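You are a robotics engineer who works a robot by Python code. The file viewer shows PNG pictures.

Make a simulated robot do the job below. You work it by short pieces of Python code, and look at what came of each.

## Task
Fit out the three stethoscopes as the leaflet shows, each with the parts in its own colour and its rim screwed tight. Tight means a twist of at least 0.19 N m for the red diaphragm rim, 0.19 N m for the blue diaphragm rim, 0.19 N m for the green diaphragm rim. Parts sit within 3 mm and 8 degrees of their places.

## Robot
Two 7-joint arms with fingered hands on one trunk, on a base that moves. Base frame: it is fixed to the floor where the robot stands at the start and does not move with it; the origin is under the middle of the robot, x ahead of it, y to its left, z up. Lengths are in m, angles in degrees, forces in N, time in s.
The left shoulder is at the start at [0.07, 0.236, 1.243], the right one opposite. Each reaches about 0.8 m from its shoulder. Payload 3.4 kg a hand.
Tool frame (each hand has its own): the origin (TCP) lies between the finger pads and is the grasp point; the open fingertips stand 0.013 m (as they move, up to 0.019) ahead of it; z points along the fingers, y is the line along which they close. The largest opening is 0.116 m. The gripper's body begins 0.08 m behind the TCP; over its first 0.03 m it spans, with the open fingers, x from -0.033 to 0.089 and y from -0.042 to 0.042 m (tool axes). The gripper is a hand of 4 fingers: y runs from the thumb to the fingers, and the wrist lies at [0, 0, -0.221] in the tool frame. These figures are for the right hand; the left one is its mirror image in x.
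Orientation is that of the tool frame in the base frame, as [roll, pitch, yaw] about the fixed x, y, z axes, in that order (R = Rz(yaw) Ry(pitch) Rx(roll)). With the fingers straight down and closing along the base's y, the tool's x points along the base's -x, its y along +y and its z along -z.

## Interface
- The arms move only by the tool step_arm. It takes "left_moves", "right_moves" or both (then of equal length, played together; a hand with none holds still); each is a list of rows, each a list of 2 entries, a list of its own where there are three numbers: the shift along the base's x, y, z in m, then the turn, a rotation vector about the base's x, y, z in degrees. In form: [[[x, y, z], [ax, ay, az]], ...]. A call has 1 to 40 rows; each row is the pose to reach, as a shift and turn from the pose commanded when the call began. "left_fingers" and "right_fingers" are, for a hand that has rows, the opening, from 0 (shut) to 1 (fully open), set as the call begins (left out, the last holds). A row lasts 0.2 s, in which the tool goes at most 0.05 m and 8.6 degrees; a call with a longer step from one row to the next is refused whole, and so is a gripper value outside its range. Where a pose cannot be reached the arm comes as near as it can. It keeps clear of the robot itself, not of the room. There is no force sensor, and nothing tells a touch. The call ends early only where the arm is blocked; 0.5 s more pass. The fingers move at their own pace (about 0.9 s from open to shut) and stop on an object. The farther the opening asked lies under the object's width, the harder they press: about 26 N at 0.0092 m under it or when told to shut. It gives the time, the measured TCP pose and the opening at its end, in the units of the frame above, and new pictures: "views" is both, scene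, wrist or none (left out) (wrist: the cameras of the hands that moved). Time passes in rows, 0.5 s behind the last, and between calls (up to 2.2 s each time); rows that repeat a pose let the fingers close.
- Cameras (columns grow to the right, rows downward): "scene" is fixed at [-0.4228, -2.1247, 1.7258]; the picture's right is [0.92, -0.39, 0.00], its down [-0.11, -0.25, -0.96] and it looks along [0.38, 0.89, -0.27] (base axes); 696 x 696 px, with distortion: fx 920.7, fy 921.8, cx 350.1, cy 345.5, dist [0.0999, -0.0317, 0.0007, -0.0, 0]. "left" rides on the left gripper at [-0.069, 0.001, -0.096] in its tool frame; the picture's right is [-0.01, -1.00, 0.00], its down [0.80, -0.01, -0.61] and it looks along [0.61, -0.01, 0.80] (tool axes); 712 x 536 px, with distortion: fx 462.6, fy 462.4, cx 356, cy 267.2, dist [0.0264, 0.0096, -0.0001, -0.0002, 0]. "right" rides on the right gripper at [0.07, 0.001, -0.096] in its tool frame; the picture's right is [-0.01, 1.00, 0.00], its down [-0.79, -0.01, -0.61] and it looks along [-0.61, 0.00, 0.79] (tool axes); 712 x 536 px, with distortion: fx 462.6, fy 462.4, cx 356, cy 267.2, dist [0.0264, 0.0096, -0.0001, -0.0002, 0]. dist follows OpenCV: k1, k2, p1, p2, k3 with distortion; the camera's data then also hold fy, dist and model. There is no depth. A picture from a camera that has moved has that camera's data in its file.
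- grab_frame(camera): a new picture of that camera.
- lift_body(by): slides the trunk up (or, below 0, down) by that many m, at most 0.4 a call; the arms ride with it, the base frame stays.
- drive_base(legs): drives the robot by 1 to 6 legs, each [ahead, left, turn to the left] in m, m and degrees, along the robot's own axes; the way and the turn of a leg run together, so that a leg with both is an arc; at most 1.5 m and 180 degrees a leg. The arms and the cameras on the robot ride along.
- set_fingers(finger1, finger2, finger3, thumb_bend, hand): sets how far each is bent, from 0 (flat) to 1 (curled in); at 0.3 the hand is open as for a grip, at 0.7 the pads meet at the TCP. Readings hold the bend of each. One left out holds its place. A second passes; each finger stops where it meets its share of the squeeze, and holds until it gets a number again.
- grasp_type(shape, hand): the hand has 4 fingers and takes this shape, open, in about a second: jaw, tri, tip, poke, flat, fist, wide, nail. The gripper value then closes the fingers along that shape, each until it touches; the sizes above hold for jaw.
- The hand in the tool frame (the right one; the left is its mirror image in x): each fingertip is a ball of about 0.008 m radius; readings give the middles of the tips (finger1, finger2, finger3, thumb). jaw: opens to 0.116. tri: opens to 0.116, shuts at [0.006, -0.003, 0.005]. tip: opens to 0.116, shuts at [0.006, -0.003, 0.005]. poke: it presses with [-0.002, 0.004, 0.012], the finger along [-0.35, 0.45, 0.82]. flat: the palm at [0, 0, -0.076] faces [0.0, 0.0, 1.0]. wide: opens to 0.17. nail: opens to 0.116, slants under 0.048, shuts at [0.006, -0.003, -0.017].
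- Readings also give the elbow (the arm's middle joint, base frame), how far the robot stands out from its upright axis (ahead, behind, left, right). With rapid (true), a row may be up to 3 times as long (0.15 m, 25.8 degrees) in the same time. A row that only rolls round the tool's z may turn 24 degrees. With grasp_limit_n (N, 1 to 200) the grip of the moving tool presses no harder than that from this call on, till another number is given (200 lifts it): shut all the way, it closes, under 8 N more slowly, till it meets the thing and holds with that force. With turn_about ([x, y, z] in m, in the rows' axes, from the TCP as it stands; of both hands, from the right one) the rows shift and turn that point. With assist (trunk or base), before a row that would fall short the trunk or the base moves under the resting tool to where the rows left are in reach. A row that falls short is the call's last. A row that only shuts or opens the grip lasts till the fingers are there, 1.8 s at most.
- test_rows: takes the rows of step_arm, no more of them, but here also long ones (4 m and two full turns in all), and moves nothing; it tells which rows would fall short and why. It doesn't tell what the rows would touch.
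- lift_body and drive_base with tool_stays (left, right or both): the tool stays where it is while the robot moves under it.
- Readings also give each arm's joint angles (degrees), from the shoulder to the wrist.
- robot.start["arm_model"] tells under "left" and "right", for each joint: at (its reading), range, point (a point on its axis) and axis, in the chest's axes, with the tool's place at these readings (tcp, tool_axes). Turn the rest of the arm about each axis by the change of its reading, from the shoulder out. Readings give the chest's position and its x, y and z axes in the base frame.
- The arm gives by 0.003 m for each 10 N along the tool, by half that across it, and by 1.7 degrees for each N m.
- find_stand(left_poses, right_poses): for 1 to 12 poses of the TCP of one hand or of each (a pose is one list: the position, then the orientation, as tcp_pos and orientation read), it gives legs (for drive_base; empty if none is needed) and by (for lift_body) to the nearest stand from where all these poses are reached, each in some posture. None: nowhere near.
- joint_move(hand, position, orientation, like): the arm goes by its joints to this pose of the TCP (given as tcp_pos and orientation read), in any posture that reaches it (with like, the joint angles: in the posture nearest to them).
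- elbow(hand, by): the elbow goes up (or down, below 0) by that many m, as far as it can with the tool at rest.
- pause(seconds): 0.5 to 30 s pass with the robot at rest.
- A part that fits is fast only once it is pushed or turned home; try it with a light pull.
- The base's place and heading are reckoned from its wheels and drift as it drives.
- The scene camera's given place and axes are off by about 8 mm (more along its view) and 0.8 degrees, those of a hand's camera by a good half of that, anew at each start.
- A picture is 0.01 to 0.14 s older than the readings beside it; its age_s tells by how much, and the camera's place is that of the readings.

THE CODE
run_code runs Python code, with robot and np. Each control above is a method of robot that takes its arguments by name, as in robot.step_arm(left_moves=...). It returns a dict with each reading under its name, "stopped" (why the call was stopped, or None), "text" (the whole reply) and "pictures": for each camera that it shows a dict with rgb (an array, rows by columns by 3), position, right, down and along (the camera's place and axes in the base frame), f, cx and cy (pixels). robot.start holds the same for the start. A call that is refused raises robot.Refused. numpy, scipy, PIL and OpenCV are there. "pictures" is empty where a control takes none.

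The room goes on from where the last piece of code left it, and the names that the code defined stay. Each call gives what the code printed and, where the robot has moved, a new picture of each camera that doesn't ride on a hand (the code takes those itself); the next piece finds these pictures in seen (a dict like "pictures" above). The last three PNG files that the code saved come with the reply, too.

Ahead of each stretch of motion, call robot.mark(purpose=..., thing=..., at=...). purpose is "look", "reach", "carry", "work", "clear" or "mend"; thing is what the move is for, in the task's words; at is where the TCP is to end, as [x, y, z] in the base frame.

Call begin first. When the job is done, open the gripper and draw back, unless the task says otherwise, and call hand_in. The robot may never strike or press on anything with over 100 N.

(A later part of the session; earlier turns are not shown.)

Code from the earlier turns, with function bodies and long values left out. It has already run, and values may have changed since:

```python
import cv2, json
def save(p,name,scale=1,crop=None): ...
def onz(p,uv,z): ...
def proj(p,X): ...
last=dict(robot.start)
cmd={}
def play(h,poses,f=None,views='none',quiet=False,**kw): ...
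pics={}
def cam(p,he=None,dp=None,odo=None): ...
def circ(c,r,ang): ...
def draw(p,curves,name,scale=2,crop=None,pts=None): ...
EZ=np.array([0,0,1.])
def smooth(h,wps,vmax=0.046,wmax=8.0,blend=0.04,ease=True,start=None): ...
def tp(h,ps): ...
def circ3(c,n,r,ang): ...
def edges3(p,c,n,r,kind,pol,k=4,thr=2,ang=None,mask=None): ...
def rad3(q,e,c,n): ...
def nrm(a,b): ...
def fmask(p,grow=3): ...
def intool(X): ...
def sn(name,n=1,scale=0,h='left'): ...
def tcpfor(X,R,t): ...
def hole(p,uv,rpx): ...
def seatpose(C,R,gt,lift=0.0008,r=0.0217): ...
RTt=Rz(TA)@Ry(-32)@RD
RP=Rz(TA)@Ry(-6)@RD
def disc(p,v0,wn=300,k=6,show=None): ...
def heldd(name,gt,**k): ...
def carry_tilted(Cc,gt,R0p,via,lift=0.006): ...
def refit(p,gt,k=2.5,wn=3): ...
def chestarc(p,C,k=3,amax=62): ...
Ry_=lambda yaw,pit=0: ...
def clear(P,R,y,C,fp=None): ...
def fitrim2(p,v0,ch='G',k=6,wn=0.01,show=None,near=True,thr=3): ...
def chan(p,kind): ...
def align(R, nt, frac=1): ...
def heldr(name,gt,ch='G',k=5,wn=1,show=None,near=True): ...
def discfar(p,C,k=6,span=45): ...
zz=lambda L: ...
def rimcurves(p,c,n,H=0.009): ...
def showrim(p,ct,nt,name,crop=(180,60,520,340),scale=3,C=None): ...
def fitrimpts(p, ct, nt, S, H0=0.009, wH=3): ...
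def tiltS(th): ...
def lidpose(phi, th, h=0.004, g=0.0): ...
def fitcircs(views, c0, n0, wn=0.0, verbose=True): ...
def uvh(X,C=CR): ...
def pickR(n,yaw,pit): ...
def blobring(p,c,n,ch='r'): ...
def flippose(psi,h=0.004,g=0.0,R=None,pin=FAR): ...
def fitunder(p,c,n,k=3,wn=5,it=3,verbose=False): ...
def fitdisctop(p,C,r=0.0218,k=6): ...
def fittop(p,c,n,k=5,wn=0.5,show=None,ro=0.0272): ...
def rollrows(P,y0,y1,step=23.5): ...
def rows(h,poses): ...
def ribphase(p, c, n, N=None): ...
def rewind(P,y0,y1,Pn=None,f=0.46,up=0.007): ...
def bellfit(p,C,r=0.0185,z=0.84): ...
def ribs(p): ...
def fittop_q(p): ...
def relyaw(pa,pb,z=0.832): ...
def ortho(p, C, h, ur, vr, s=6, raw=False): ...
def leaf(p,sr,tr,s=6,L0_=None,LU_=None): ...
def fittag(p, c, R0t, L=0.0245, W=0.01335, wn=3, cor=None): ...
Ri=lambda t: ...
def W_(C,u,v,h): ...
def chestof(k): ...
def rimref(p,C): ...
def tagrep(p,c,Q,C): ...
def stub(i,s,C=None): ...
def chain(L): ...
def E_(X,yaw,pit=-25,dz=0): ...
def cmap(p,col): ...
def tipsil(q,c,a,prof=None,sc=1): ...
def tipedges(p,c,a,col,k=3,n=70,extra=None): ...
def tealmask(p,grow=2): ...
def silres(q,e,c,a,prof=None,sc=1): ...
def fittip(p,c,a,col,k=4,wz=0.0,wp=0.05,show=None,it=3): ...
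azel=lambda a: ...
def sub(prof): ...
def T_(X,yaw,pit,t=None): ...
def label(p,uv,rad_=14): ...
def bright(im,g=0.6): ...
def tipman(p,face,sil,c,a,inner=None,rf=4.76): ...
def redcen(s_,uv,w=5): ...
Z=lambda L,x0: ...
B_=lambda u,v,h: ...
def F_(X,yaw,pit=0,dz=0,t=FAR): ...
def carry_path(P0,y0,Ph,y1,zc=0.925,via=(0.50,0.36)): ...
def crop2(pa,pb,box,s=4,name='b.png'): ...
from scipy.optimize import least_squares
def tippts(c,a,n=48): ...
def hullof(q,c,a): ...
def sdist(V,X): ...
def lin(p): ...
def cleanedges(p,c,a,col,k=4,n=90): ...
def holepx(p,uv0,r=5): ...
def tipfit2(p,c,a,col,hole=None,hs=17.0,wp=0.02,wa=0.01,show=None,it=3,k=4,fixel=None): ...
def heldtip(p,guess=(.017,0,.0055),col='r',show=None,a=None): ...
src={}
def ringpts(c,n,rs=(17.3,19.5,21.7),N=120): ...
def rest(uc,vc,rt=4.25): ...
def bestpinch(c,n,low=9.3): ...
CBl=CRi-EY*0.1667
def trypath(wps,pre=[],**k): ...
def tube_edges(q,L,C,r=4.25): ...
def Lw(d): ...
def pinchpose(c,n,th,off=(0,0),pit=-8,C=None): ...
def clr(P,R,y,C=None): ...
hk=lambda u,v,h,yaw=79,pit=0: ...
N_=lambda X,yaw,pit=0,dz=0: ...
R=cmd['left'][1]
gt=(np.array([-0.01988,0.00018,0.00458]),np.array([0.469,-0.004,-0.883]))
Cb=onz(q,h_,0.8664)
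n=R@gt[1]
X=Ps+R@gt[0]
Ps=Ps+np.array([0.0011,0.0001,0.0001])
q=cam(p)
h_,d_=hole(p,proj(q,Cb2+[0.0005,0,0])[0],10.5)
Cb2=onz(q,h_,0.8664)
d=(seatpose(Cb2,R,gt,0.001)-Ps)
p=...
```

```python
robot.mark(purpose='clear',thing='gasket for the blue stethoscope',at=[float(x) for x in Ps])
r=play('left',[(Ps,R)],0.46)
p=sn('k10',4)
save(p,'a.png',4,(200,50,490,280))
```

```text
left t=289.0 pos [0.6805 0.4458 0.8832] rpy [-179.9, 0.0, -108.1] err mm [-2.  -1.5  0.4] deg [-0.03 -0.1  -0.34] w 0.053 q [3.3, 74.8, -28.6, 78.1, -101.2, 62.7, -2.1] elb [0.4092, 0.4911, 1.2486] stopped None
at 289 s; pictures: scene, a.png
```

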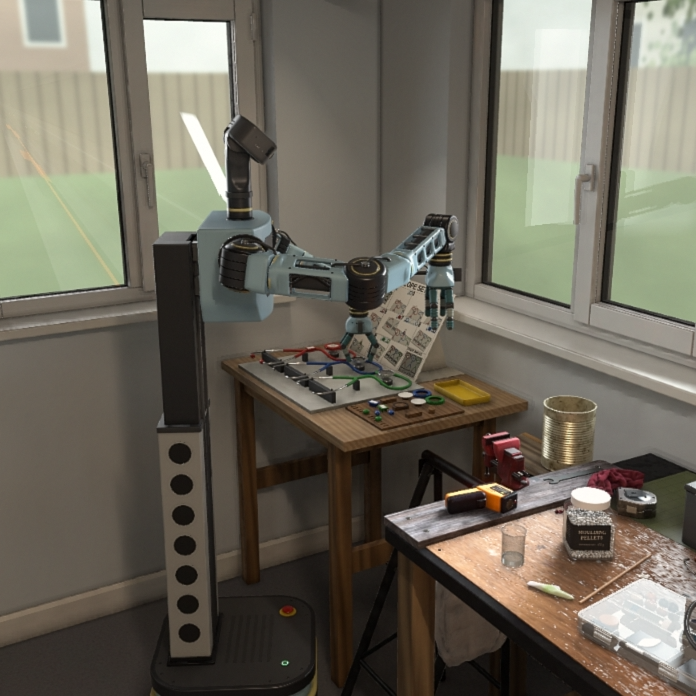

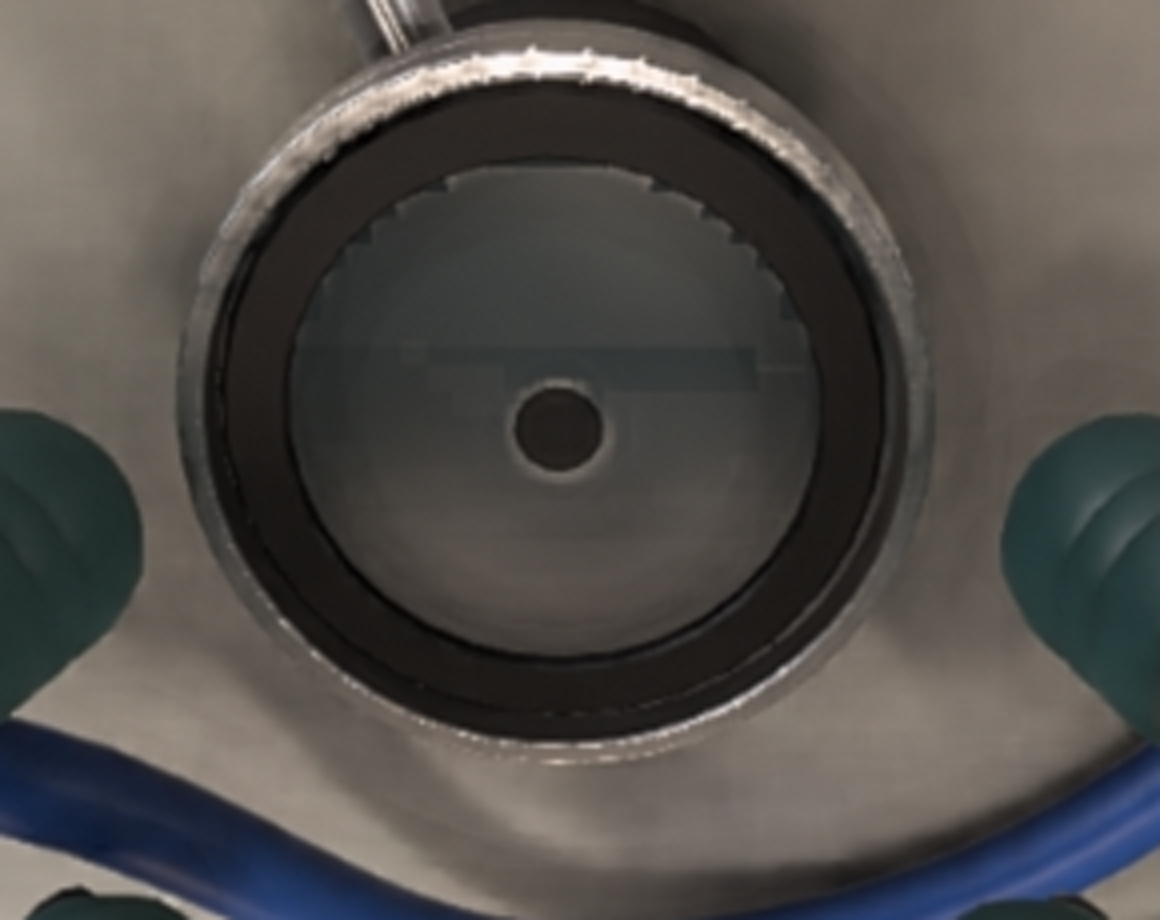

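```python
q=cam(p);h_,d_=hole(p,(200+558/4-.4,50+429/4-.4),10.5);Cb=onz(q,h_,0.8664);print(Cb,uvh(Cb,CBl))
e=edges3(q,Cb+[0,0,0.0011],EZ,0.0173,'gray',-1,4,2)
s=least_squares(lambda u:(rad3(q,e,u[:3],nrm(*u[3:]))-0.0173)*1e3,np.r_[Cb+[0,0,0.0011],0,0],loss='soft_l1',f_scale=.1,x_scale=[1e-3]*3+[.05]*2);print(uvh(s.x[:3],Cb),s.x[3:],len(e))
Cb=W_(CBl,-0.1,0.0,37)
D=np.array([0.709,0.162,0.8398]);want=np.array([0.019,0,0.0047])
P0,R0=cmd['left']
w=[(P0+[0,-0.01,0.028],Ry_(58)),((0.685,0.30,0.92),Ry_(25,-4)),F_(D+[0,0.02,0.045],3,-6),F_(D,0,-6,0.012)]
ps=smooth('left',w);t=tp('left',ps);print(t,len(ps))
gd=(want,RP.T@EZ)
print(chain(ps+[F_(D,0,-6),F_(D,0,-6,0.06),F_(Cb+[0,-0.03,0.035],0,-30),(seatpose(Cb,RTt,gd),RTt)]))
```

```text
[0.6883 0.4681 0.8664] [-0.3 -0.2 37. ]
[-0.1  0.4 37. ] [-0.0056 -0.0328] 89
every row is in reach 10
every row is in reach
at 289 s; pictures: scene
```

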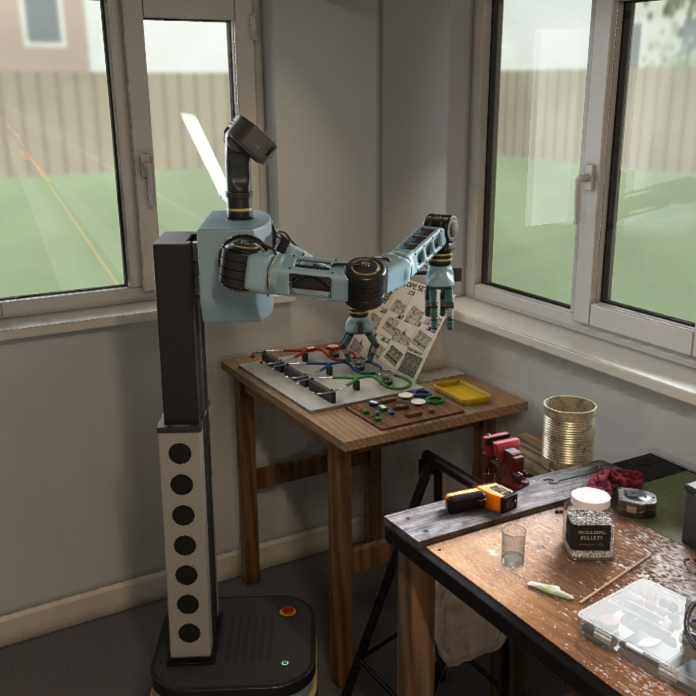

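```python
robot.mark(purpose='reach',thing='diaphragm for the blue stethoscope',at=[float(x) for x in np.round(F_(D,0,-6)[0],4)])
r=play('left',ps,0.43)
p=sn('l1',4,1); g=disc(p,np.r_[D,0,0],k=12,show='c1.png');print(g,intool(g[0][:3])*1e3)
```

```text
left t=292.4 pos [0.724  0.164  0.8574] rpy [-179.9, 6.1, -172.9] err mm [-3.3 -0.3 -1. ] deg [-0.09 -0.11 -0.11] w 0.0493 q [33.4, 39.7, -49.2, 76.5, -133.9, 75.0, -35.8] elb [0.4751, 0.3566, 1.1526] stopped None
(array([ 0.7082,  0.1633,  0.8419,  0.0002, -0.0001]), 0.053, 92) [20.7092  1.3902 14.3975]
at 292 s; pictures: scene, l1.png, c1.png
```

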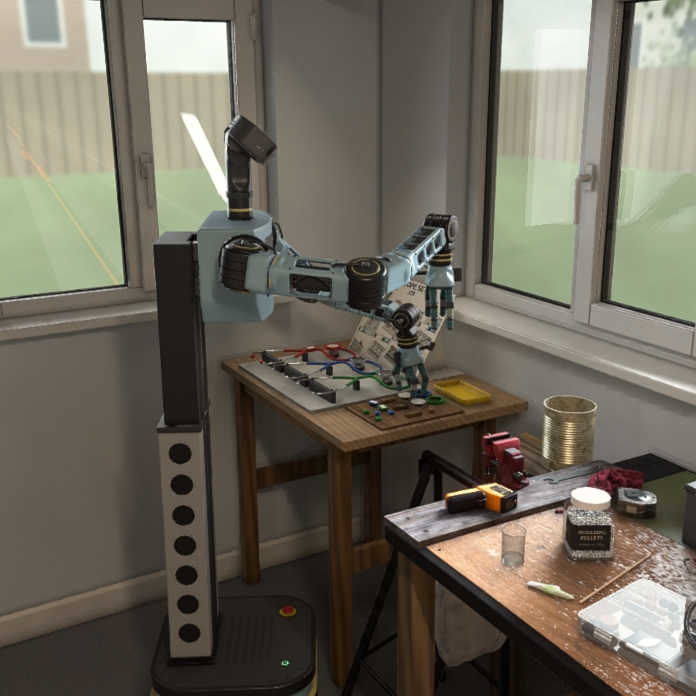

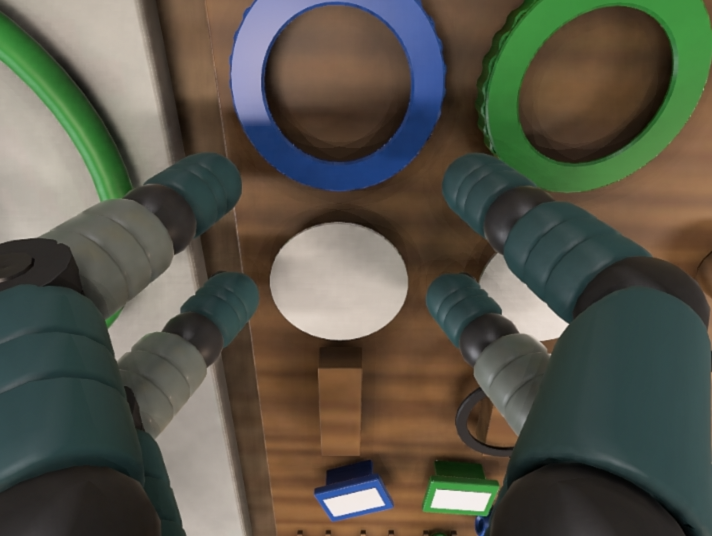

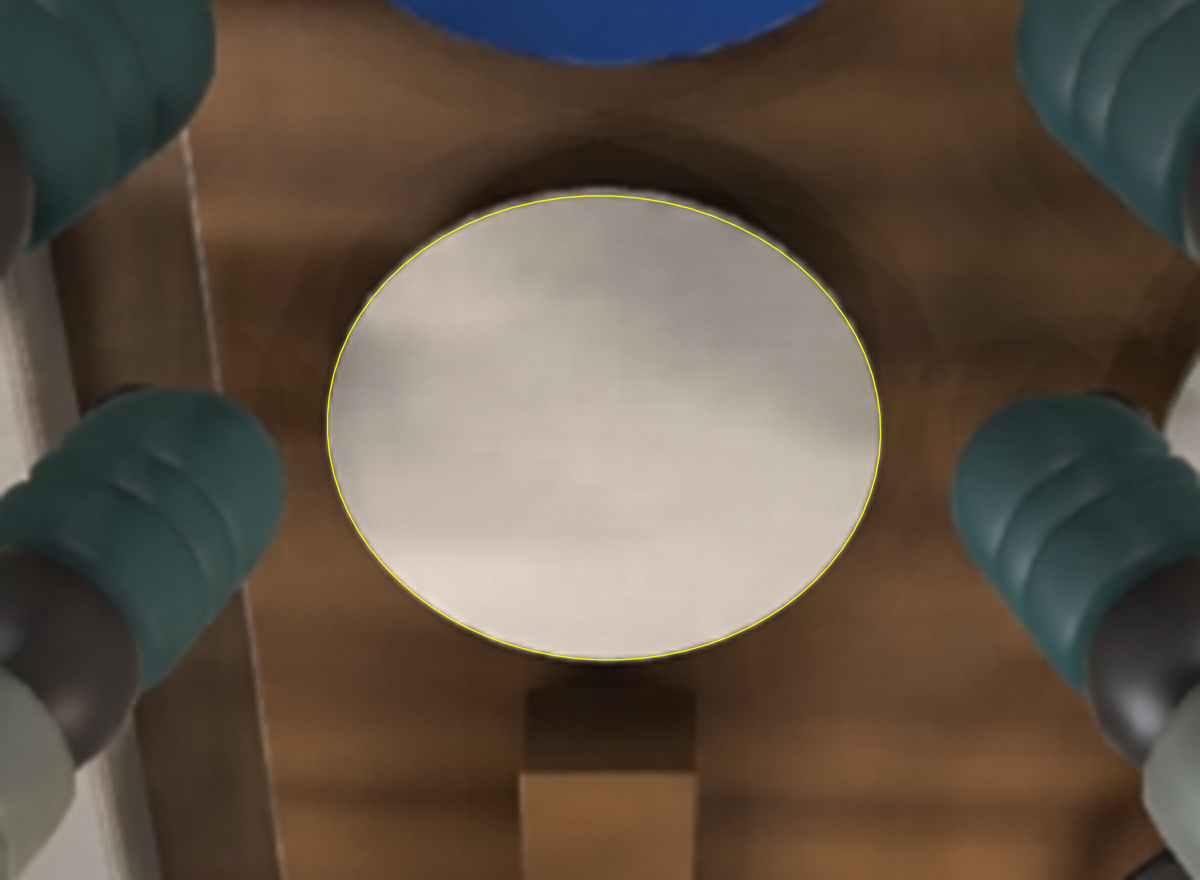

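```python
for k_ in ('d1','d2'):
    pp=pics[k_];gg=disc(pp,np.r_[0.726,0.032,0.8398,0,0],k=10);P_,R_=pp['cmd'];print(k_,gg,R_.T@(gg[0][:3]-P_)*1e3,(pp['tcp'][0]-P_)*1e3)
for i in (74,75,76,77,78,79,80): print('###',i,src[i][-700:] if i==74 else src[i][:900])
```

```text
d1 (array([ 0.7249,  0.0312,  0.841 ,  0.0001, -0.0001]), 0.04, 92) [21.208  -0.6216 14.3088] [-2.3595  0.7933 -0.1603]
d2 (array([ 0.7247,  0.0315,  0.8407,  0.0002, -0.0001]), 0.051, 92) [19.1598  0.2977  4.592 ] [-3.0537  0.5598  0.2303]
### 74 60,uv[1]+120))
    return v,np.round([np.median(np.abs(s.fun)),len(ei),len(eo),np.median(s.fun[:len(ei)]),np.median(s.fun[len(ei):-2])],3)
g=fitrim(p,np.r_[c,0,0],'r',k=10,show='c1.png');print(g,intool(g[0]))
q=cam(p);az=camaz(p,g[0][:3])
for h in (0.008,0.009,0.01):
    e=circ_edges(q,g[0][:3]-[0,0,h],0.028,'r',-1,az+np.arange(-50,51,1.5),6,2);rr_=rad(q,e,g[0],g[0][2]-h);print(h,np.percentile(rr_,[10,50,90]))
e=circ_edges(q,g[0][:3]-[0,0,0.003],0.028,'r',-1,az+np.r_[np.arange(70,90,.5),-np.arange(70,90,.5)],4,2);print(np.percentile(np.min([rad(q,e,g[0],g[0][2]-h) for h in np.arange(0,0.0091,0.001)],0),[10,50,90]))
print(onz(q,(190+932/4,130+586/4),0.8283),onz(cam(b0),(990/2,132/2),0.8313))

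### 75 
RIMK=dict(Ri=0.019,Ro=0.0275)
g=fitrim(p,g[0],'r',k=3,**RIMK);print(g)
P=g[0][:3]+[0,0,0.0052]
r=play('left',[(P+[0,0,0.009],R90),(P+[0,0,0.003],R90),(P,R90),(P,R90)]);print(r['left_fingertips'])
p=sn('e2');g=fitrim(p,g[0],'r',k=5,show='c1.png',**RIMK);print(g,intool(g[0]))
q=cam(p);az=camaz(p,g[0][:3])
for h in (0.008,0.009,0.01):
    e=circ_edges(q,g[0][:3]-[0,0,h],0.028,'r',-1,az+np.arange(-30,31,1),6,2);rr_=rad(q,e,g[0],g[0][2]-h);print(h,np.percentile(rr_,[10,50,90]))

### 76 
P=g[0][:3]+[0,0,0.0042]
r=play('left',[(P,R90)]*2,quiet=True)
r=play('left',[(P,R90)],f=0.33,grasp_limit_n=5);print(r['left_fingertips'])
### 77 
### 78 
Cr=np.array([0.6675,0.6345,0.8665])
Y0=262
w=[(cmd['left'][0]+[-0.006,0.03,0.05],Ry_(105)),((0.735,0.25,0.925),Ry_(160)),((0.69,0.47,0.925),Ry_(220)),(Cr+[0.003,-0.025,0.05],Ry_(257)),(Cr+[0,0,0.0035+0.014+0.014],Ry_(Y0))]
ps=smooth('left',w,wmax=8.3);ps.append(ps[-1]);t=tp('left',ps);print(t,len(ps))
print(rows('left',ps)[-1])

### 79 
r=play('left',ps);print(r['left_fingertips'])
gt=heldr('e6',gt,'r');p=pics['e6'];print(ringpx(p,gt,'r'));q=cam(p);A=np.arange(0,361,5)
draw(p,[proj(q,circ(Cr+[0,0,0.0035],0.0241,A)),proj(q,circ(Cr+[0,0,0.002],0.0218,A))],'c1.png',4,(180,80,510,350))

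### 80 
save(pics['e6'],'c1.png',2)
S2=avg('scene',6)
save(S2,'c2.png',6,(240,330,500,440))

at 292 s; pictures: none, as the robot has not moved
```

```python
X=g[0][:3]-[0,0,0.0004]
P=tcpfor(X,RP,want)
r=play('left',[(P+[0,0,0.004],RP),(P,RP)])
p=sn('l2',4); g=disc(p,g[0],show='c1.png');print(g,intool(g[0][:3])*1e3)
```

```text
left t=293.2 pos [0.7243 0.165  0.848 ] rpy [-179.9, 6.1, -172.9] err mm [-2.1 -0.6 -0.1] deg [-0.09 -0.11 -0.11] w 0.0493 q [33.1, 39.0, -49.6, 74.9, -134.2, 73.7, -36.2] elb [0.4777, 0.3564, 1.1557] stopped None
(array([ 0.708 ,  0.1639,  0.8407,  0.0003, -0.0002]), 0.05, 92) [19.191   0.6247  5.4678]
at 293 s; pictures: scene, c1.png
```

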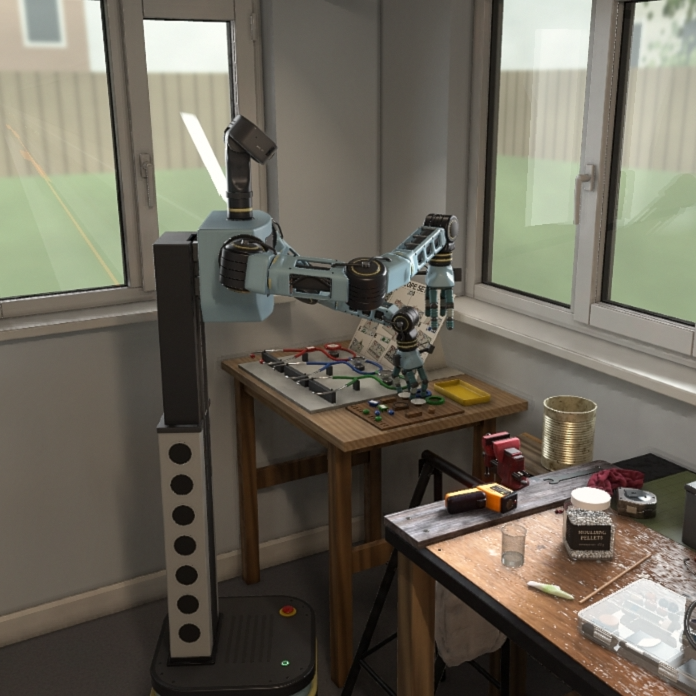

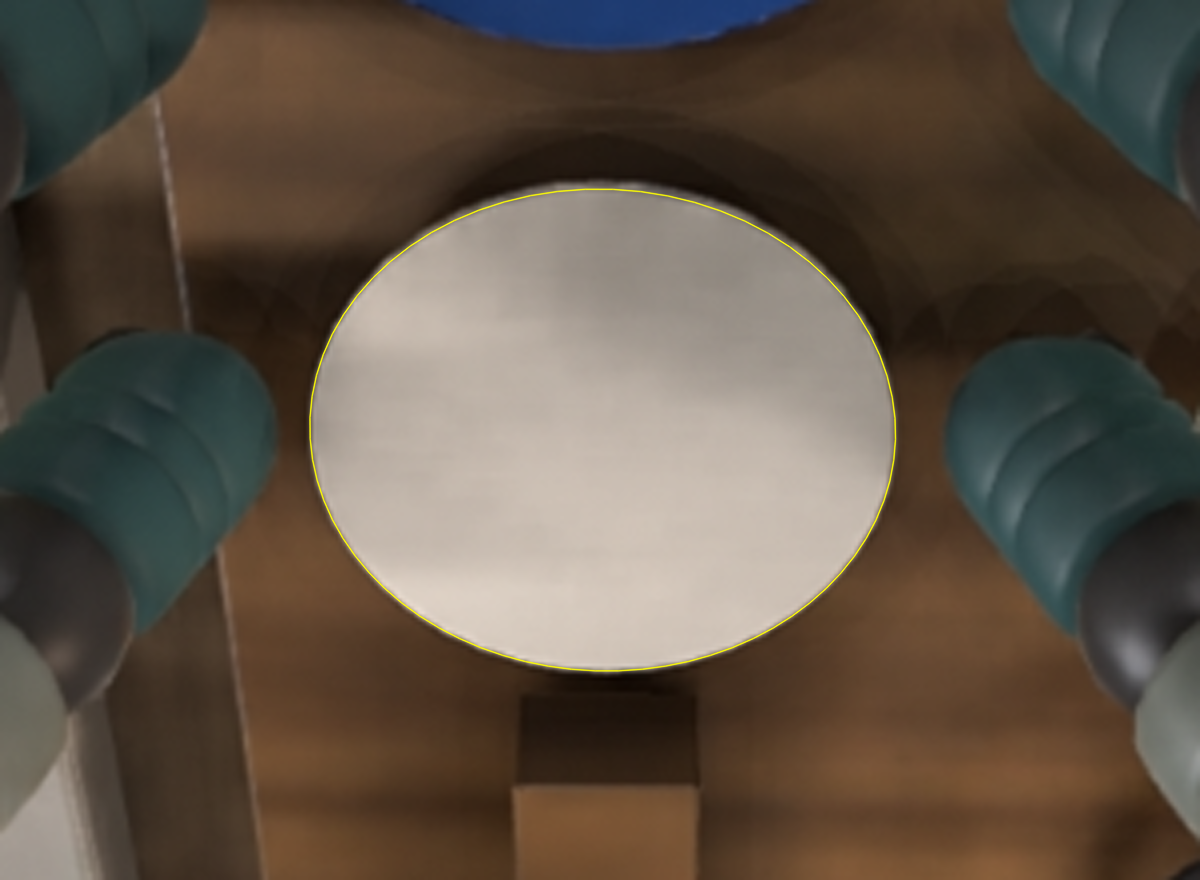

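```python
P=P+RP@np.array([0.0003,0.0006,0.0008])
r=play('left',[(P,RP)],0.345,grasp_limit_n=2);print(last['left_fingertips'])
gt=heldd('l3',(np.array([0.019,0,0.0047]),RP.T@EZ))
if abs(gt[0][2]-0.0046)<0.0008 and abs(gt[0][0]-0.019)<0.001:
    robot.mark(purpose='carry',thing='diaphragm for the blue stethoscope',at=[float(x) for x in np.round(seatpose(Cb,RTt,gt),4)])
    r=play('left',[(P+[0,0,z],RP) for z in (0.003,0.008,0.015)]); print(r['left_fingertips'])
    gt=heldd('l4',gt,show='c1.png')
```

```text
left t=294.1 pos [0.7242 0.1658 0.8477] rpy [-179.9, 6.1, -172.9] err mm [-1.9 -0.4  0.4] deg [-0.09 -0.11 -0.11] w 0.042 q [32.9, 39.2, -49.6, 75.0, -134.2, 73.5, -36.2] elb [0.4788, 0.3546, 1.1519] stopped None
[[-0.0186, 0.028, 0.0038], [0.0188, 0.0288, 0.0044], [0.0192, -0.0292, 0.0058], [-0.0193, -0.0281, 0.0044]]
l3 t 294.1 in tool mm [19.5   0.05  4.84] n [-0.115 -0.002 -0.993] (0.041, 80) world [0.7074 0.1639 0.8405]
left t=295.3 pos [0.7237 0.1653 0.8621] rpy [-179.9, 6.1, -172.9] err mm [-2.4 -0.9 -0.2] deg [-0.09 -0.11 -0.11] w 0.0412 q [33.3, 40.6, -49.1, 77.8, -133.5, 75.5, -35.4] elb [0.4764, 0.3623, 1.1566] stopped None
[[-0.0186, 0.028, 0.0038], [0.0188, 0.0288, 0.0044], [0.0192, -0.0292, 0.0058], [-0.0193, -0.0281, 0.0044]]
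l4 t 295.3 in tool mm [19.73  0.01  5.35] n [-0.115 -0.005 -0.993] (0.056, 79) world [0.7072 0.1638 0.8549]
at 295 s; pictures: scene, c1.png
```

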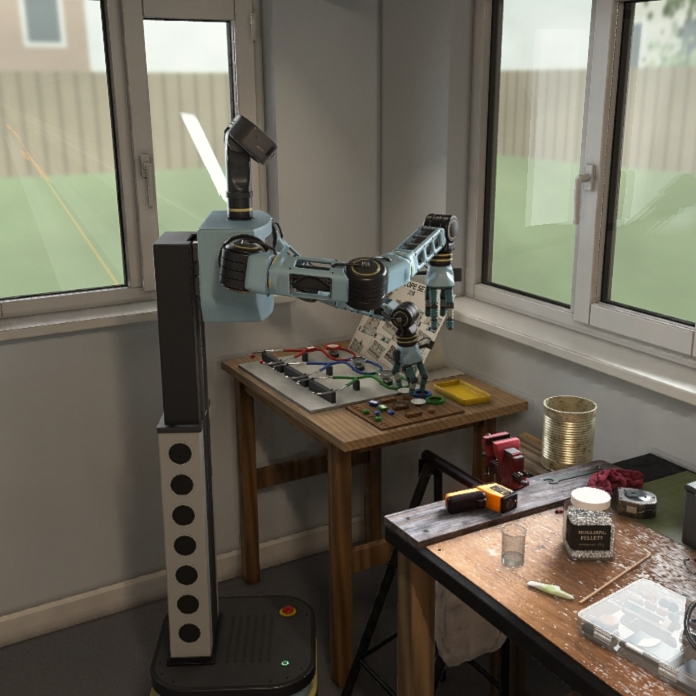

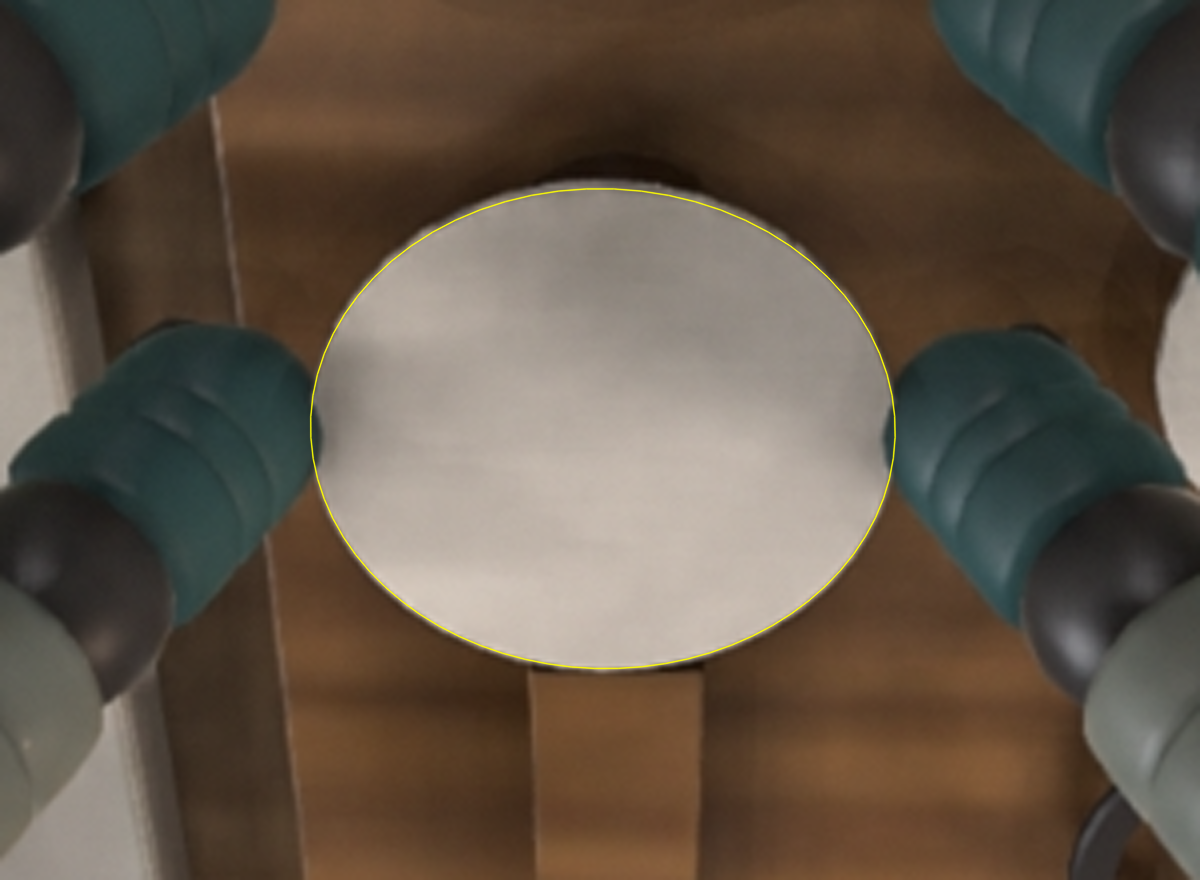

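```python
def discpx(p,gt):
    P,R=p['cmd'];q=cam(p);n=R@gt[1];e=edges3(q,P+R@gt[0],n,0.0218,'min',-1,5,5,mask=fmask(p));(x,y),(w,h),a=cv2.fitEllipse(e.astype(np.float32));return np.round([x,y,w,h,a],2)
for k_ in ('d2','d3','d4','d5','d6','l2','l3','l4'): print(k_,discpx(pics[k_],gt))
```

```text
d2 [341.27 297.13 122.78 146.89  91.47]
d3 [342.33 298.74 122.22 146.56  91.51]
d4 [341.29 299.43 122.28 146.62  91.  ]
d5 [342.02 300.48 123.41 147.07  90.  ]
d6 [340.96 299.01 139.32 144.73  46.62]
l2 [340.29 295.3  122.36 146.23  91.23]
l3 [342.05 297.57 122.81 146.78  91.68]
l4 [342.2  297.05 122.44 146.11  91.43]
at 295 s; pictures: none, as the robot has not moved
```

```python
gt=(np.array([0.0196,0.0,0.0051]),gt[1])
Cd=Cb+[0,0,0.0012]
r=carry_tilted(Cd,gt,-6,[((0.695,0.32,0.912),-17)],lift=0.005)
p=sn('l5',4);q=cam(p);gt2=refit(p,gt);o=chestarc(p,Cb);print(o,uvh(o[0],Cb));Cn=o[0]
n=RTt@gt2[1];X=cmd['left'][0]+RTt@gt2[0]
draw(p,[proj(q,circ3(X+n*0.00045,n,0.0218,np.arange(0,361,5))),proj(q,circ(Cn+[0,0,0.0035],0.0241,np.arange(0,361,5)))],'c1.png',5,(220,180,470,400))
print((seatpose(Cn+[0,0,0.0012],RTt,gt2)-cmd['left'][0])*1e3)
```

```text
left t=297.6 pos [0.6979 0.4695 0.8968] rpy [-179.7, 31.9, -172.8] err mm [-2.4 -0.3 -0.3] deg [-0.27  0.07 -0.16] w 0.0411 q [-2.4, 93.9, -50.9, 96.5, -155.2, 19.1, 1.2] elb [0.4061, 0.5118, 1.3321] stopped None
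[19.96  0.03  4.14] [-0.11    0.002  -0.9939] (0.098, 78)
(array([0.6885, 0.468 , 0.8664]), array([ 0.1 , 63.  , 63.  ,  0.05, -0.04])) [-0.  -0.3 36. ]
[ 0.7726 -0.2318 -4.7176]
at 298 s; pictures: scene, c1.png
```

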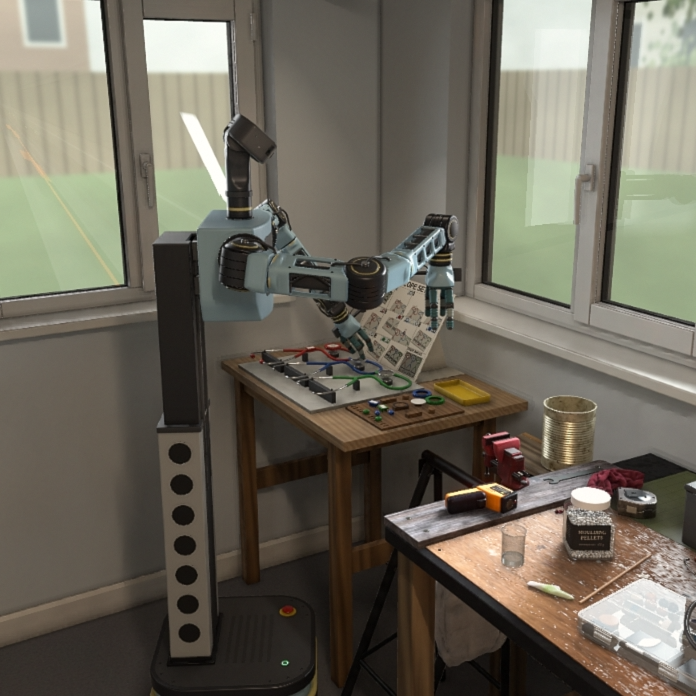

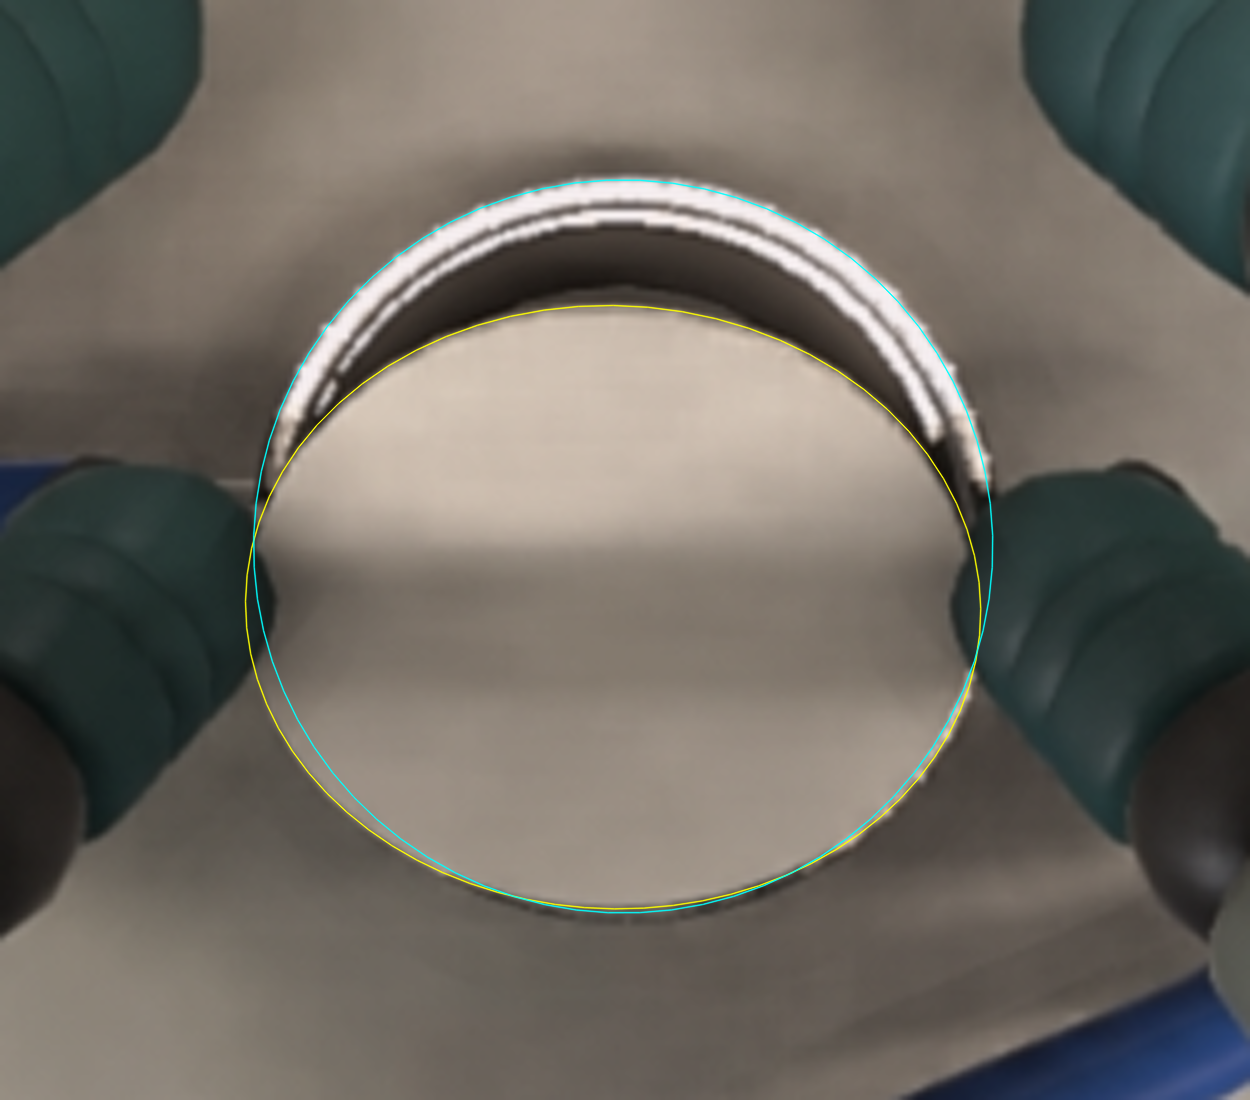

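```python
gt=gt2
P=seatpose(Cn+[0,0,0.0012],RTt,gt,0.0013);print((P-cmd['left'][0])*1e3)
r=play('left',[(P+[0,0,0.0015],RTt),(P,RTt)])
p=sn('l6',4);q=cam(p);gt=refit(p,gt);o=chestarc(p,Cn);print(o);Cn=o[0]
d=seatpose(Cn+[0,0,0.0012],RTt,gt)-cmd['left'][0];print(d*1e3)
n=RTt@gt[1];X=cmd['left'][0]+RTt@gt[0]
draw(p,[proj(q,circ3(X+n*0.00045,n,0.0218,np.arange(0,361,5))),proj(q,circ(Cn+[0,0,0.0035],0.0241,np.arange(0,361,5)))],'c1.png',5,(220,180,470,400))
if np.linalg.norm(d[:2])<0.0007:
    robot.mark(purpose='clear',thing='diaphragm for the blue stethoscope',at=[float(x) for x in P])
    r=play('left',[(P,RTt)],f=0.47)
    p=sn('l7',4);save(p,'c2.png',5,(220,180,470,400))
```

```text
[ 0.7726 -0.2318 -4.2176]
left t=299.0 pos [0.6984 0.4695 0.8916] rpy [-179.8, 32.0, -172.7] err mm [-2.7 -0.  -1.3] deg [-0.17 -0.02 -0.01] w 0.041 q [-2.4, 93.1, -50.8, 95.8, -155.4, 19.2, 0.8] elb [0.4054, 0.5081, 1.3267] stopped None
[20.34  0.05  4.99] [-0.1581 -0.0123 -0.9873] (0.054, 76)
(array([0.6886, 0.467 , 0.8664]), array([ 0.14, 62.  , 63.  , -0.05,  0.06]))
[ 0.3986 -1.0278 -0.5374]
at 299 s; pictures: scene, c1.png
```

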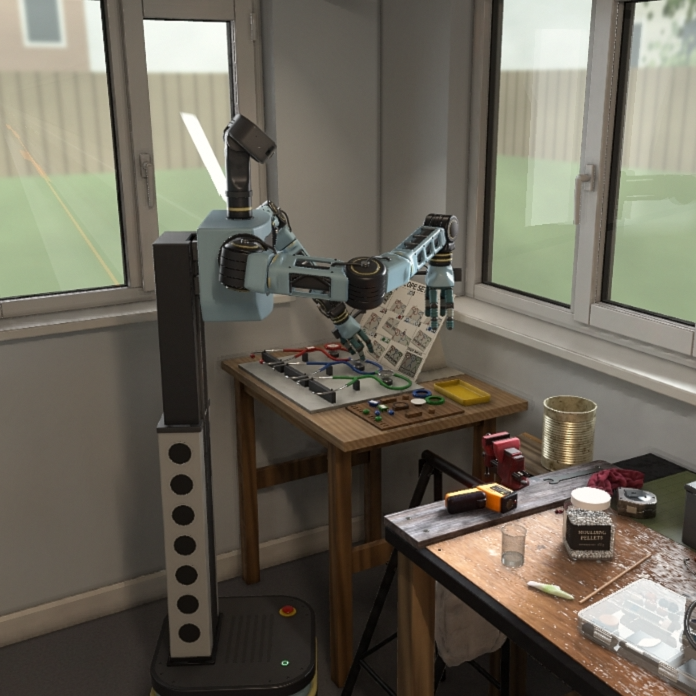

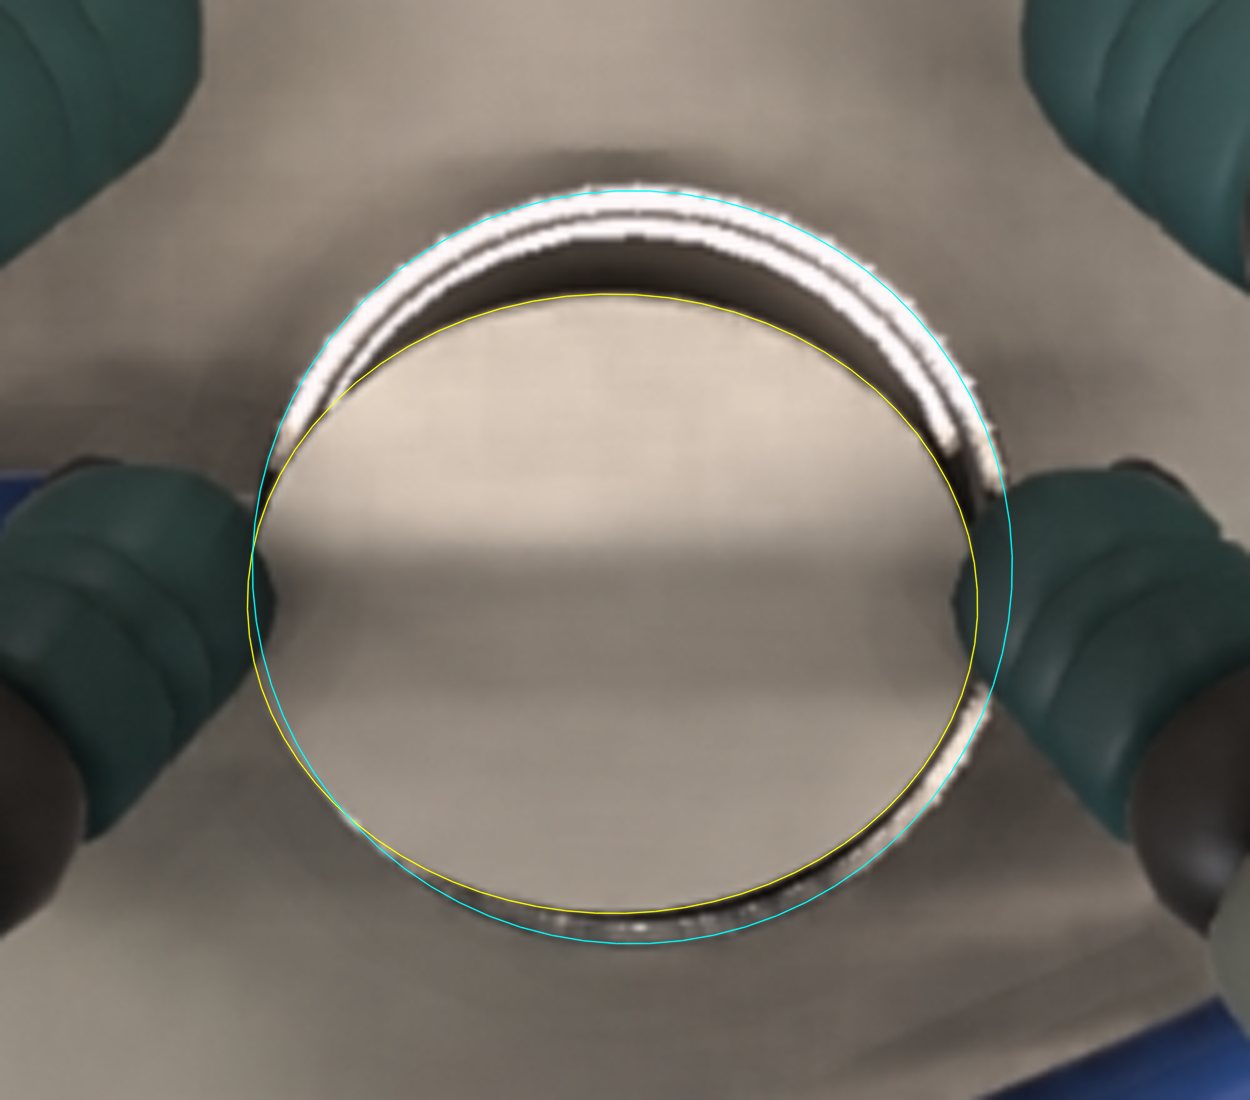

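```python
P=P+np.array([0.0003,-0.0011,0.0001])
r=play('left',[(P,RTt)])
p=sn('l6',4);q=cam(p);gt=refit(p,gt);o=chestarc(p,Cn);print(o);Cn=o[0]
d=seatpose(Cn+[0,0,0.0012],RTt,gt)-cmd['left'][0];print(d*1e3)
n=RTt@gt[1];X=cmd['left'][0]+RTt@gt[0]
draw(p,[proj(q,circ3(X+n*0.00045,n,0.0218,np.arange(0,361,5))),proj(q,circ(Cn+[0,0,0.0035],0.0241,np.arange(0,361,5)))],'c1.png',5,(220,180,470,400))
if np.linalg.norm(d[:2])<0.0007:
    robot.mark(purpose='clear',thing='diaphragm for the blue stethoscope',at=[float(x) for x in P])
    r=play('left',[(P,RTt)],f=0.47)
    p=sn('l7',4);save(p,'c2.png',5,(220,180,470,400))
```

```text
left t=299.5 pos [0.7005 0.469  0.8931] rpy [-179.8, 32.0, -172.8] err mm [-0.9  0.6  0.1] deg [-0.17 -0.02 -0.11] w 0.0407 q [-2.4, 92.9, -50.6, 95.7, -154.9, 19.4, 0.1] elb [0.4049, 0.5086, 1.3283] stopped None
[21.08  0.14  5.76] [-0.1853 -0.0067 -0.9827] (0.042, 74)
(array([0.6884, 0.4671, 0.8664]), array([ 0.13, 63.  , 63.  ,  0.1 , -0.18]))
[ 0.3656  0.1287 -0.1525]
left t=300.3 pos [0.7006 0.469  0.8931] rpy [-179.8, 32.0, -172.8] err mm [-0.8  0.6  0.1] deg [-0.17 -0.02 -0.11] w 0.0546 q [-2.4, 92.8, -50.6, 95.7, -154.8, 19.4, 0.1] elb [0.4049, 0.5086, 1.3283] stopped None
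at 300 s; pictures: scene, c1.png, c2.png
```

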